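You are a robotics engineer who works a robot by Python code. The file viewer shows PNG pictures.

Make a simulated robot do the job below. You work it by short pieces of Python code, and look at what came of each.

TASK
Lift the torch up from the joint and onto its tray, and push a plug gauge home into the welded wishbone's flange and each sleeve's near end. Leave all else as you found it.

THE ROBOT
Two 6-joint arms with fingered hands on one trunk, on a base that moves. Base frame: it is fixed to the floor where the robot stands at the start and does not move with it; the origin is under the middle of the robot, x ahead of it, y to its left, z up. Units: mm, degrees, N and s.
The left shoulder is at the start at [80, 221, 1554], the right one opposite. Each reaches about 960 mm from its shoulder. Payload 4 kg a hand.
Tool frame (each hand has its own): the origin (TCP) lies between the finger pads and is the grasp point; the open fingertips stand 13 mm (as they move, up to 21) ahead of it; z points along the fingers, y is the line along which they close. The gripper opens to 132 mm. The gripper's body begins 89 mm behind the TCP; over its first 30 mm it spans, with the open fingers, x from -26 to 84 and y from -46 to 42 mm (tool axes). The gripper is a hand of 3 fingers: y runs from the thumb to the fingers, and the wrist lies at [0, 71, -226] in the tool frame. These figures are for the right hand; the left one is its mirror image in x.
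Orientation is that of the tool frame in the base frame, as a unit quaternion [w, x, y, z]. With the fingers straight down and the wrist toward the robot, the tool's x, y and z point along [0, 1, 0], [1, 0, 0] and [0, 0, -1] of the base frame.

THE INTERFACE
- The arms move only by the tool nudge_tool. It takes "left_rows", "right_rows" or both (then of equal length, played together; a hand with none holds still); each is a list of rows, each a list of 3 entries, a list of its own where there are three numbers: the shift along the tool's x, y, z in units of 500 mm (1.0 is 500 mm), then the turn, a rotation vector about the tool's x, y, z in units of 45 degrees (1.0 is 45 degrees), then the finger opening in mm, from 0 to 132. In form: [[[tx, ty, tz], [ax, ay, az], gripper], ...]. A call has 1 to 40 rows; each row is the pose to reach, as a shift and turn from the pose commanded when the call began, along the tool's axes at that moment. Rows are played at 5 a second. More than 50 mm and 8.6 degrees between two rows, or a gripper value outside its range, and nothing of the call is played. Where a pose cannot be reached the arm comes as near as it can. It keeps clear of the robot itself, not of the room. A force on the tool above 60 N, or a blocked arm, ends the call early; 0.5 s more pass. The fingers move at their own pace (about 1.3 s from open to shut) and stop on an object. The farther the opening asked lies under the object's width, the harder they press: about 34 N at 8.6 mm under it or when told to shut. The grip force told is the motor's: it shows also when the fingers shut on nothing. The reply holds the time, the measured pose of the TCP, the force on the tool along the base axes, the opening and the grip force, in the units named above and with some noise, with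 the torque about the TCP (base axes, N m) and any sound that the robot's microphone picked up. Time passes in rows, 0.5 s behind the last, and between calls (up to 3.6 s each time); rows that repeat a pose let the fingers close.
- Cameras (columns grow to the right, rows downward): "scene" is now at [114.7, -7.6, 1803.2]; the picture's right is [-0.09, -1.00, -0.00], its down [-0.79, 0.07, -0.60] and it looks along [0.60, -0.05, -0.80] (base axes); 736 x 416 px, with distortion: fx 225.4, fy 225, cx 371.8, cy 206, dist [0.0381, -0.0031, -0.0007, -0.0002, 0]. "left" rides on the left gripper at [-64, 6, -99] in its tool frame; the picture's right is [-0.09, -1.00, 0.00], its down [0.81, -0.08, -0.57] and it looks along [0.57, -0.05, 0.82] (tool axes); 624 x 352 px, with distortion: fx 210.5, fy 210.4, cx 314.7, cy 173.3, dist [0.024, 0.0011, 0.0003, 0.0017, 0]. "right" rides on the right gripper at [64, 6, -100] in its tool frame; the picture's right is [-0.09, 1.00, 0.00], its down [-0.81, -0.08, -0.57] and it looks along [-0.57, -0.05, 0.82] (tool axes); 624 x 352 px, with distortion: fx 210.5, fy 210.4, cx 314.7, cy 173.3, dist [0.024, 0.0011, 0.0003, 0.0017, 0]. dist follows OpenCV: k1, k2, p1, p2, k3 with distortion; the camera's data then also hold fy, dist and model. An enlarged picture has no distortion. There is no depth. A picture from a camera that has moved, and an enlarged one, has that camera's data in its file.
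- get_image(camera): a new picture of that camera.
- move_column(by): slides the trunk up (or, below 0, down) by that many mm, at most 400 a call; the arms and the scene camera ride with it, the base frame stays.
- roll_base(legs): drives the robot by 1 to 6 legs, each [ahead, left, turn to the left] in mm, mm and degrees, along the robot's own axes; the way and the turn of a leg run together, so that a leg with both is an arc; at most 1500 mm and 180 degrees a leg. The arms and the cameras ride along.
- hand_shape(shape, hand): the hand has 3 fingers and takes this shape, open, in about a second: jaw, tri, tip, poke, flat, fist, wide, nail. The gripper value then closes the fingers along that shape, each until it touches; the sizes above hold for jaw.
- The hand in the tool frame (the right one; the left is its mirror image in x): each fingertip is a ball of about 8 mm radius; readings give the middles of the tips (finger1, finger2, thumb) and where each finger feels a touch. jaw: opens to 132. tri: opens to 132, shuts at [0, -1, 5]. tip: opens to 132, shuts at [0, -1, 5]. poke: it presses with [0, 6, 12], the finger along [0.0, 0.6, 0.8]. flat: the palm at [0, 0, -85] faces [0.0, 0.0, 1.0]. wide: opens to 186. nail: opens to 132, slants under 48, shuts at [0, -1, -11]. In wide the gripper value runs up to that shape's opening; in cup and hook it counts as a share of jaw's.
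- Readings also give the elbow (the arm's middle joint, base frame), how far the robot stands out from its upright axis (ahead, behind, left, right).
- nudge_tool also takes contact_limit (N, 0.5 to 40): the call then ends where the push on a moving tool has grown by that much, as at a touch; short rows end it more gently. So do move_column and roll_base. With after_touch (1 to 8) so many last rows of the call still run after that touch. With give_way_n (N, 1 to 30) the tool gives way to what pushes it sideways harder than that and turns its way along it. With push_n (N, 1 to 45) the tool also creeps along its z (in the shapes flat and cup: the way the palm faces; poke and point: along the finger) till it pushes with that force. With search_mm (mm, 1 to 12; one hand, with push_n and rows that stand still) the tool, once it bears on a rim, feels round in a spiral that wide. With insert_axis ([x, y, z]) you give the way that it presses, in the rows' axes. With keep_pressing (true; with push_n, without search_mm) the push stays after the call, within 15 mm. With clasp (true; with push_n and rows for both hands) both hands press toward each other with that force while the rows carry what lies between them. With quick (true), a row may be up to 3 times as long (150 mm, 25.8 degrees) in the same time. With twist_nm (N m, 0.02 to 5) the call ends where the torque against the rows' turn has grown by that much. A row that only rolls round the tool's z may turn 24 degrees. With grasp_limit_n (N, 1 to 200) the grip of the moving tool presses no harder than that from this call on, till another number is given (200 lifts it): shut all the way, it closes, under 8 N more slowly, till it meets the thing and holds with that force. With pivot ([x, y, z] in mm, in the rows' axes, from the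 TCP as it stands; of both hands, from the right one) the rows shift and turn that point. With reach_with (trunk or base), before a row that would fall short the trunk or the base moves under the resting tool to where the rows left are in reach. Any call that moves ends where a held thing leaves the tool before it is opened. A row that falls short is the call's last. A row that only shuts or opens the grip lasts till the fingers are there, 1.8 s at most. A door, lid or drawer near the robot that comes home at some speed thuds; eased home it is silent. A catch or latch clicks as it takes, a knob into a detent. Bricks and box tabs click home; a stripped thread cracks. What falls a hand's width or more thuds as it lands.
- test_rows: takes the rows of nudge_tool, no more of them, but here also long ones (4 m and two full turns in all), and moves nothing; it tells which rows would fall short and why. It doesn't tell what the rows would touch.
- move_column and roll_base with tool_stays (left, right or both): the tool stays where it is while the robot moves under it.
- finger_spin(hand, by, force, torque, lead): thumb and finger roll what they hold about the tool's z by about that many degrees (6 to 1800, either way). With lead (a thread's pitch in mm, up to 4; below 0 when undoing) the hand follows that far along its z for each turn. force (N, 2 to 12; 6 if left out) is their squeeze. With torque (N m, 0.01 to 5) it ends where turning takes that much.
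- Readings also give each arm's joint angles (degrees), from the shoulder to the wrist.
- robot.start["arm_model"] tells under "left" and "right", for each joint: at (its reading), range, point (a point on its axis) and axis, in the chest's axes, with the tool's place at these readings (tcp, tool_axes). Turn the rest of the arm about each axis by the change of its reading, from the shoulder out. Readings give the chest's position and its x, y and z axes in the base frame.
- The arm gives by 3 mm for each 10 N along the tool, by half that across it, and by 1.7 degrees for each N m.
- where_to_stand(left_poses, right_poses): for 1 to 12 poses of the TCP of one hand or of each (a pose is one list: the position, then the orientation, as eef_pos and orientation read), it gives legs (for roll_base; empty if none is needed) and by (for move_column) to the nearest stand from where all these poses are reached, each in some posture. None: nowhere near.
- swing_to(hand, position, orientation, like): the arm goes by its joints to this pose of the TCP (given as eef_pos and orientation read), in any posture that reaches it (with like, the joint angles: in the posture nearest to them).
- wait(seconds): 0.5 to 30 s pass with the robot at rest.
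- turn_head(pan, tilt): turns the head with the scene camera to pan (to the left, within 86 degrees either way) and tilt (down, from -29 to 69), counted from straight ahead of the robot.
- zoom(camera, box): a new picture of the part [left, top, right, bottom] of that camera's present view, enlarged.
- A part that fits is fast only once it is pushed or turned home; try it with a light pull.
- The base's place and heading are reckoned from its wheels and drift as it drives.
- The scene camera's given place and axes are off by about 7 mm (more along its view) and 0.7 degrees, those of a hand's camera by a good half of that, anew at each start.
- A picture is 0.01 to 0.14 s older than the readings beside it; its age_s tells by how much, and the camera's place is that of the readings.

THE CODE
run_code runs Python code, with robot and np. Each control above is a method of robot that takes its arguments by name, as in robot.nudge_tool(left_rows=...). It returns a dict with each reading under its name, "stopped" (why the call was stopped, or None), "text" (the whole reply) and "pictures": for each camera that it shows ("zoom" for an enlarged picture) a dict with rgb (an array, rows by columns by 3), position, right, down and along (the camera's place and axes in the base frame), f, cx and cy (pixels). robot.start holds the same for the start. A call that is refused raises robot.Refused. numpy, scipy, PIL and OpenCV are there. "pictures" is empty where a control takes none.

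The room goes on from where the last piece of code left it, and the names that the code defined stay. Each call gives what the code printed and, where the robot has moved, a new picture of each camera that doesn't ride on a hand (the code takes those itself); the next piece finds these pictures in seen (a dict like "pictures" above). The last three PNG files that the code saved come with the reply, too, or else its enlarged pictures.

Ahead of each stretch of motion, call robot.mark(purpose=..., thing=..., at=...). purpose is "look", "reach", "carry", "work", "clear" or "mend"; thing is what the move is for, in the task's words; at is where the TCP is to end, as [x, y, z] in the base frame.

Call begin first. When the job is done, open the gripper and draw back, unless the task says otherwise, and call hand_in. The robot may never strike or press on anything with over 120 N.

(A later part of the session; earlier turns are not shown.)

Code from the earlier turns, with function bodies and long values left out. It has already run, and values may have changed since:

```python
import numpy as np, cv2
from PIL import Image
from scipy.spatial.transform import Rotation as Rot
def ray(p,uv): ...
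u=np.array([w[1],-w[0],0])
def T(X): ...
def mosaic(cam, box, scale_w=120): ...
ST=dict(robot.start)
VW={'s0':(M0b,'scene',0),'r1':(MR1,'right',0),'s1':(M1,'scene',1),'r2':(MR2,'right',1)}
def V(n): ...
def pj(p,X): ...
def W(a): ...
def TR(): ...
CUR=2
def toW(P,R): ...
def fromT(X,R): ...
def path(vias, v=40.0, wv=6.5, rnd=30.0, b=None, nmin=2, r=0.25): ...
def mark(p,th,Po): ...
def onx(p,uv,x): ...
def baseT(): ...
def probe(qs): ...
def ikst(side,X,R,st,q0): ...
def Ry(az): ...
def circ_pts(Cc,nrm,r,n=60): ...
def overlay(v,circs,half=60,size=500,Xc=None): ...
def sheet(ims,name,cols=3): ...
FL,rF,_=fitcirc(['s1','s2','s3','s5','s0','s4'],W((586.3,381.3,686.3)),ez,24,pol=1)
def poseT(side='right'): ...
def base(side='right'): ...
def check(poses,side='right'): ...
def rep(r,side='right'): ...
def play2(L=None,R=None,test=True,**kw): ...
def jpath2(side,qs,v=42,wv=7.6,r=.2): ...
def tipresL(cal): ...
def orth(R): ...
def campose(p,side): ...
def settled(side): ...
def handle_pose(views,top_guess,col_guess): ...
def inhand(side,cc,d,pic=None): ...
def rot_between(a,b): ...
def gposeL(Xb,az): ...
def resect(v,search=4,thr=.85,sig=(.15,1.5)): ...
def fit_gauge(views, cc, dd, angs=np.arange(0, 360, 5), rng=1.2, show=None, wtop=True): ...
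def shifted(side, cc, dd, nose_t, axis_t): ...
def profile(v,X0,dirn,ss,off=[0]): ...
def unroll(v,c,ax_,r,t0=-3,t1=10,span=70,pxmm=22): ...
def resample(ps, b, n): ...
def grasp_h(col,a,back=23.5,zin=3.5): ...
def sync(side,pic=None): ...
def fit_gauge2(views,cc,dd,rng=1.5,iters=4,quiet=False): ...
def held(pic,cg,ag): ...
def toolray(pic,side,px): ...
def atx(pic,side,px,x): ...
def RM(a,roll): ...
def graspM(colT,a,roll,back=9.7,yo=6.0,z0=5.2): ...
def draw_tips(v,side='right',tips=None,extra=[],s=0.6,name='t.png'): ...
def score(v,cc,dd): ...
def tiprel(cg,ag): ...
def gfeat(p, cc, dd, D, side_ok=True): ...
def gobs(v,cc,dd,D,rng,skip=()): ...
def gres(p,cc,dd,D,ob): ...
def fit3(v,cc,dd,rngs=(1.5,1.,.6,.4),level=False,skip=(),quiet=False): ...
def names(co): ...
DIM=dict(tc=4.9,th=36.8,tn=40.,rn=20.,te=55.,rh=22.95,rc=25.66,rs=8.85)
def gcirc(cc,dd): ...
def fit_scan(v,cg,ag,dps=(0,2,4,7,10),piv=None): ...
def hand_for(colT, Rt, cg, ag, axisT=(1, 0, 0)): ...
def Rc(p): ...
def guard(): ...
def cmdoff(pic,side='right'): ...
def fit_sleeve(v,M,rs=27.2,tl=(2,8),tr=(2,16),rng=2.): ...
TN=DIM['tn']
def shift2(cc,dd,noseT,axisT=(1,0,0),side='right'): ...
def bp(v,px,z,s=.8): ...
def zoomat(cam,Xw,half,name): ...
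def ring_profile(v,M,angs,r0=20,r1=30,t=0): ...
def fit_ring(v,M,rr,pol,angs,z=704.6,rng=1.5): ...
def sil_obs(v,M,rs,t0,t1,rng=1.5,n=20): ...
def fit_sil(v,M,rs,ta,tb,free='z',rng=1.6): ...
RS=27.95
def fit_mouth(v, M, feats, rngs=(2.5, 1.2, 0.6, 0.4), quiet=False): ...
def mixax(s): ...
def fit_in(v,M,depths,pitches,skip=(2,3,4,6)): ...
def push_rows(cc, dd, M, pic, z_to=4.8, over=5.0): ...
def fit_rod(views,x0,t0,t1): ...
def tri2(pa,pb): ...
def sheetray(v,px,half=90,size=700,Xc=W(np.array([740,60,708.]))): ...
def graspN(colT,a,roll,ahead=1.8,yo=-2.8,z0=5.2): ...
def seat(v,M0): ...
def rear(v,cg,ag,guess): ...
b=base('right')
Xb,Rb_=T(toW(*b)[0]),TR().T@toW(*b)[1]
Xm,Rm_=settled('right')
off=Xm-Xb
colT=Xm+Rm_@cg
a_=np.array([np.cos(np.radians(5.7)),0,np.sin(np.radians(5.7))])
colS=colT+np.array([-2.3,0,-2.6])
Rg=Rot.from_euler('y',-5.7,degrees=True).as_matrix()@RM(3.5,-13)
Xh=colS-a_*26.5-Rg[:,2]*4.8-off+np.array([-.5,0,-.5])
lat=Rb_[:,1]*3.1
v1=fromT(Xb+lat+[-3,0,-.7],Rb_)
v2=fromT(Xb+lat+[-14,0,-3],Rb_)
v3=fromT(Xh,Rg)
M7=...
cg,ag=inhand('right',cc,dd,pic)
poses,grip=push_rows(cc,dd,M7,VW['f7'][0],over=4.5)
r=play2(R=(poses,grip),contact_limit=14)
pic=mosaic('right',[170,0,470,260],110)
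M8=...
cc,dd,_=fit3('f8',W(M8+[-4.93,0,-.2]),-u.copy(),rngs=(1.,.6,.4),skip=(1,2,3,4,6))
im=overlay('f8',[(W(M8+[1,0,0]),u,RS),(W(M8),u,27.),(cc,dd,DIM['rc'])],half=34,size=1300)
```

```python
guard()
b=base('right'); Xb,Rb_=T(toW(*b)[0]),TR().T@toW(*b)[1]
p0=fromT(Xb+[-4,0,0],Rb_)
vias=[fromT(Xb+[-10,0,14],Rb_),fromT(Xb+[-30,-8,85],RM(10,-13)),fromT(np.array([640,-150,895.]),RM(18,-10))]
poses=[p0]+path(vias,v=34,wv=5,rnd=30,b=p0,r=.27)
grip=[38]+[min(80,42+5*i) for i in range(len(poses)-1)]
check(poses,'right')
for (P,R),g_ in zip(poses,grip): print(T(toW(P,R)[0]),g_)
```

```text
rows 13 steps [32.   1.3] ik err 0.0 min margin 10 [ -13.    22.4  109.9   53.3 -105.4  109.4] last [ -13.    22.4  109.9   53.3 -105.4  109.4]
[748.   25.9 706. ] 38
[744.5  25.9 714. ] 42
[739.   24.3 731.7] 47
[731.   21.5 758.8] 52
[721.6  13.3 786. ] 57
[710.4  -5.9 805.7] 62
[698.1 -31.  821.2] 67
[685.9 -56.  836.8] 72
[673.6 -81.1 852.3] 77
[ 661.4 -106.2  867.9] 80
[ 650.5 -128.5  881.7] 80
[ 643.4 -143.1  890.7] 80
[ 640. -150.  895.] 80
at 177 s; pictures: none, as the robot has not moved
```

```python
mark('clear','plug gauge in the far sleeve',poses[-1][0])
r=play2(R=(poses,grip))
z1=zoomat('scene',W(np.array([770,26.5,702.])),34,'zf2'); z2=zoomat('scene',W(np.array([520,26.5,702.])),38,'zn2'); z3=zoomat('scene',FL+np.array([0,0,20.]),38,'zfl')
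z4=zoomat('scene',W(np.array([800,-450,740.])),75,'zt')
sh=Image.new('RGB',(1472,832))
for i,z_ in enumerate((z1,z2,z3,z4)): sh.paste(Image.fromarray(z_['rgb']).resize((736,416)),((i%2)*736,(i//2)*416))
sh.save('o.png')
seat('zf2',[778.8,26.5,702.2]); seat('zn2',[534.6,26.5,702.2])
```

```text
right t 180.0 stop None | T [ 639.  -149.9  896.9] F [0.2 0.1 0.3] M [-0.02, 0.04, -0.01] w 79.5 gf 0.0 q [ -13.3   21.8  111.2   53.4 -105.5  110.2]
    off cmd [-1.   0.1  1.9] [0.17, -0.01, 0.08]
zf2 [778.8, 26.31, 702.2] r 27.97 inl L 16 R 15
sleeve chamfer edge u 779.48 +-0.27
collar front edge u 777.98 +-0.08
collar back edge u 773.19 +-0.49
gap by front edge 0.50, by back edge 0.36
zn2 [534.6, 26.04, 702.2] r 27.95 inl L 8 R 14
sleeve chamfer edge u 534.53 +-0.63
collar front edge u 534.31 +-0.04
collar back edge u 529.57 +-0.24
gap by front edge -0.78, by back edge -0.97
at 180 s; pictures: scene, o.png
```

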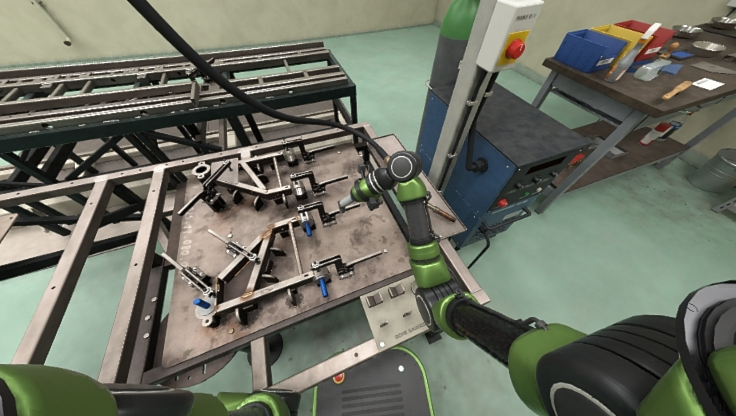

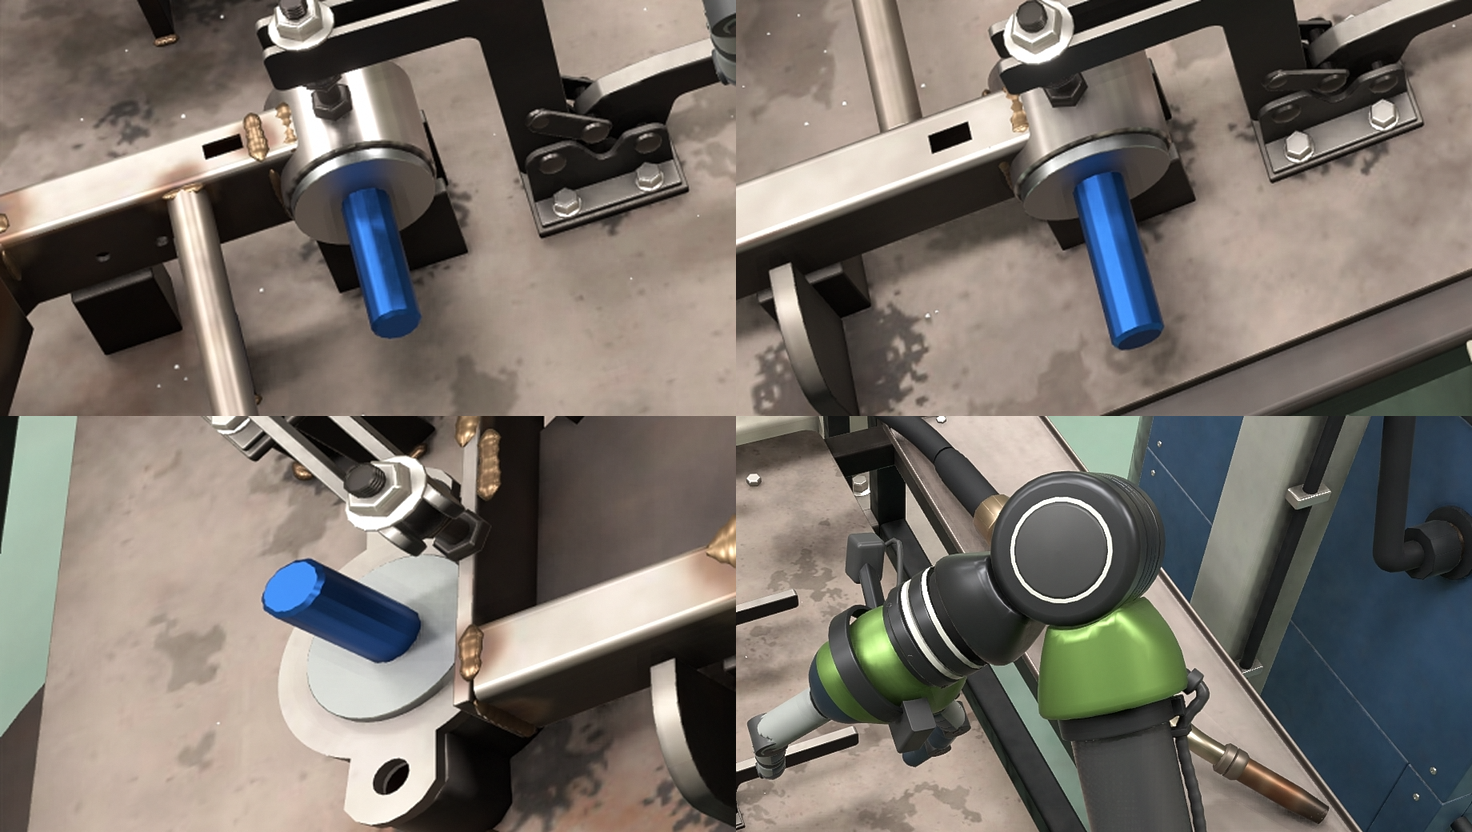

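```python
guard()
im=overlay('zf2',[(W([779.48,26.31,702.2]),u,RS),(W([778.48,26.31,701.95]),u,DIM['rc']),(W([778.48-4.93,26.31,701.95]),u,DIM['rc'])],half=36,size=800)
p=V('zt'); pts=pj(p,np.array([W([555,-509,735.]),W([1056,-404,745.])])); print(pts)
o,dv=ray(p,np.array([1322-736,808-416.])); print('nozzle tip',[T(o+dv*(z-o[2])/dv[2]) for z in (725,735)])
pr_=robot.get_image(camera='right')['pictures']['right']
full=mosaic('scene',[130,90,500,360],190); im2=Image.fromarray(full['rgb']); im2=im2.resize((int(im2.width*800/im2.height),800))
sh=Image.new('RGB',(800+im2.width,800)); sh.paste(im,(0,0)); sh.paste(im2,(800,0)); sh.save('o.png')
print({k:ST[k] for k in ST if 'force' in k or 'width' in k})
```

```text
[[578.4 401.4]
 [213.8  45.7]]
nozzle tip [array([ 565. , -526.5,  725. ]), array([ 560.4, -519.8,  735. ])]
{'left_force': [0.1, 0.0, -0.2], 'left_width': 59.8, 'left_grip_force': 0.0, 'right_force': [0.2, -0.1, 0.3], 'right_width': 79.5, 'right_grip_force': 0.0, 'left_mean force': [-0.05, -0.21, 0.12], 'right_mean force': [-0.35, -0.27, -0.02]}
at 180 s; pictures: o.png
```

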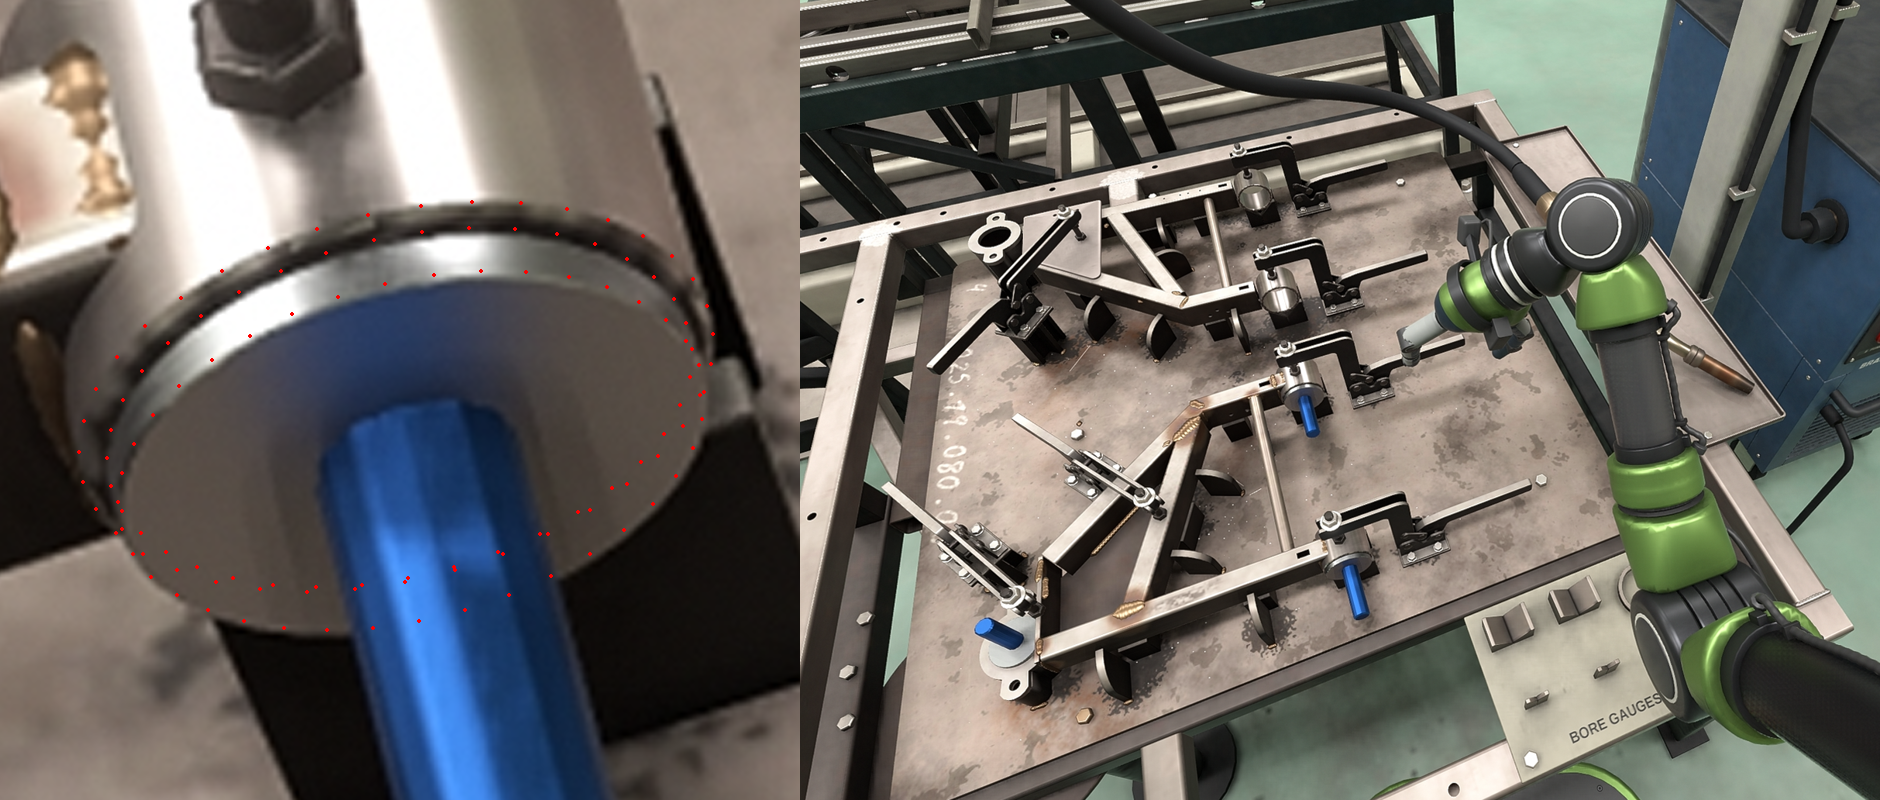

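Request:
hand_in()

```text
Handed in.
```

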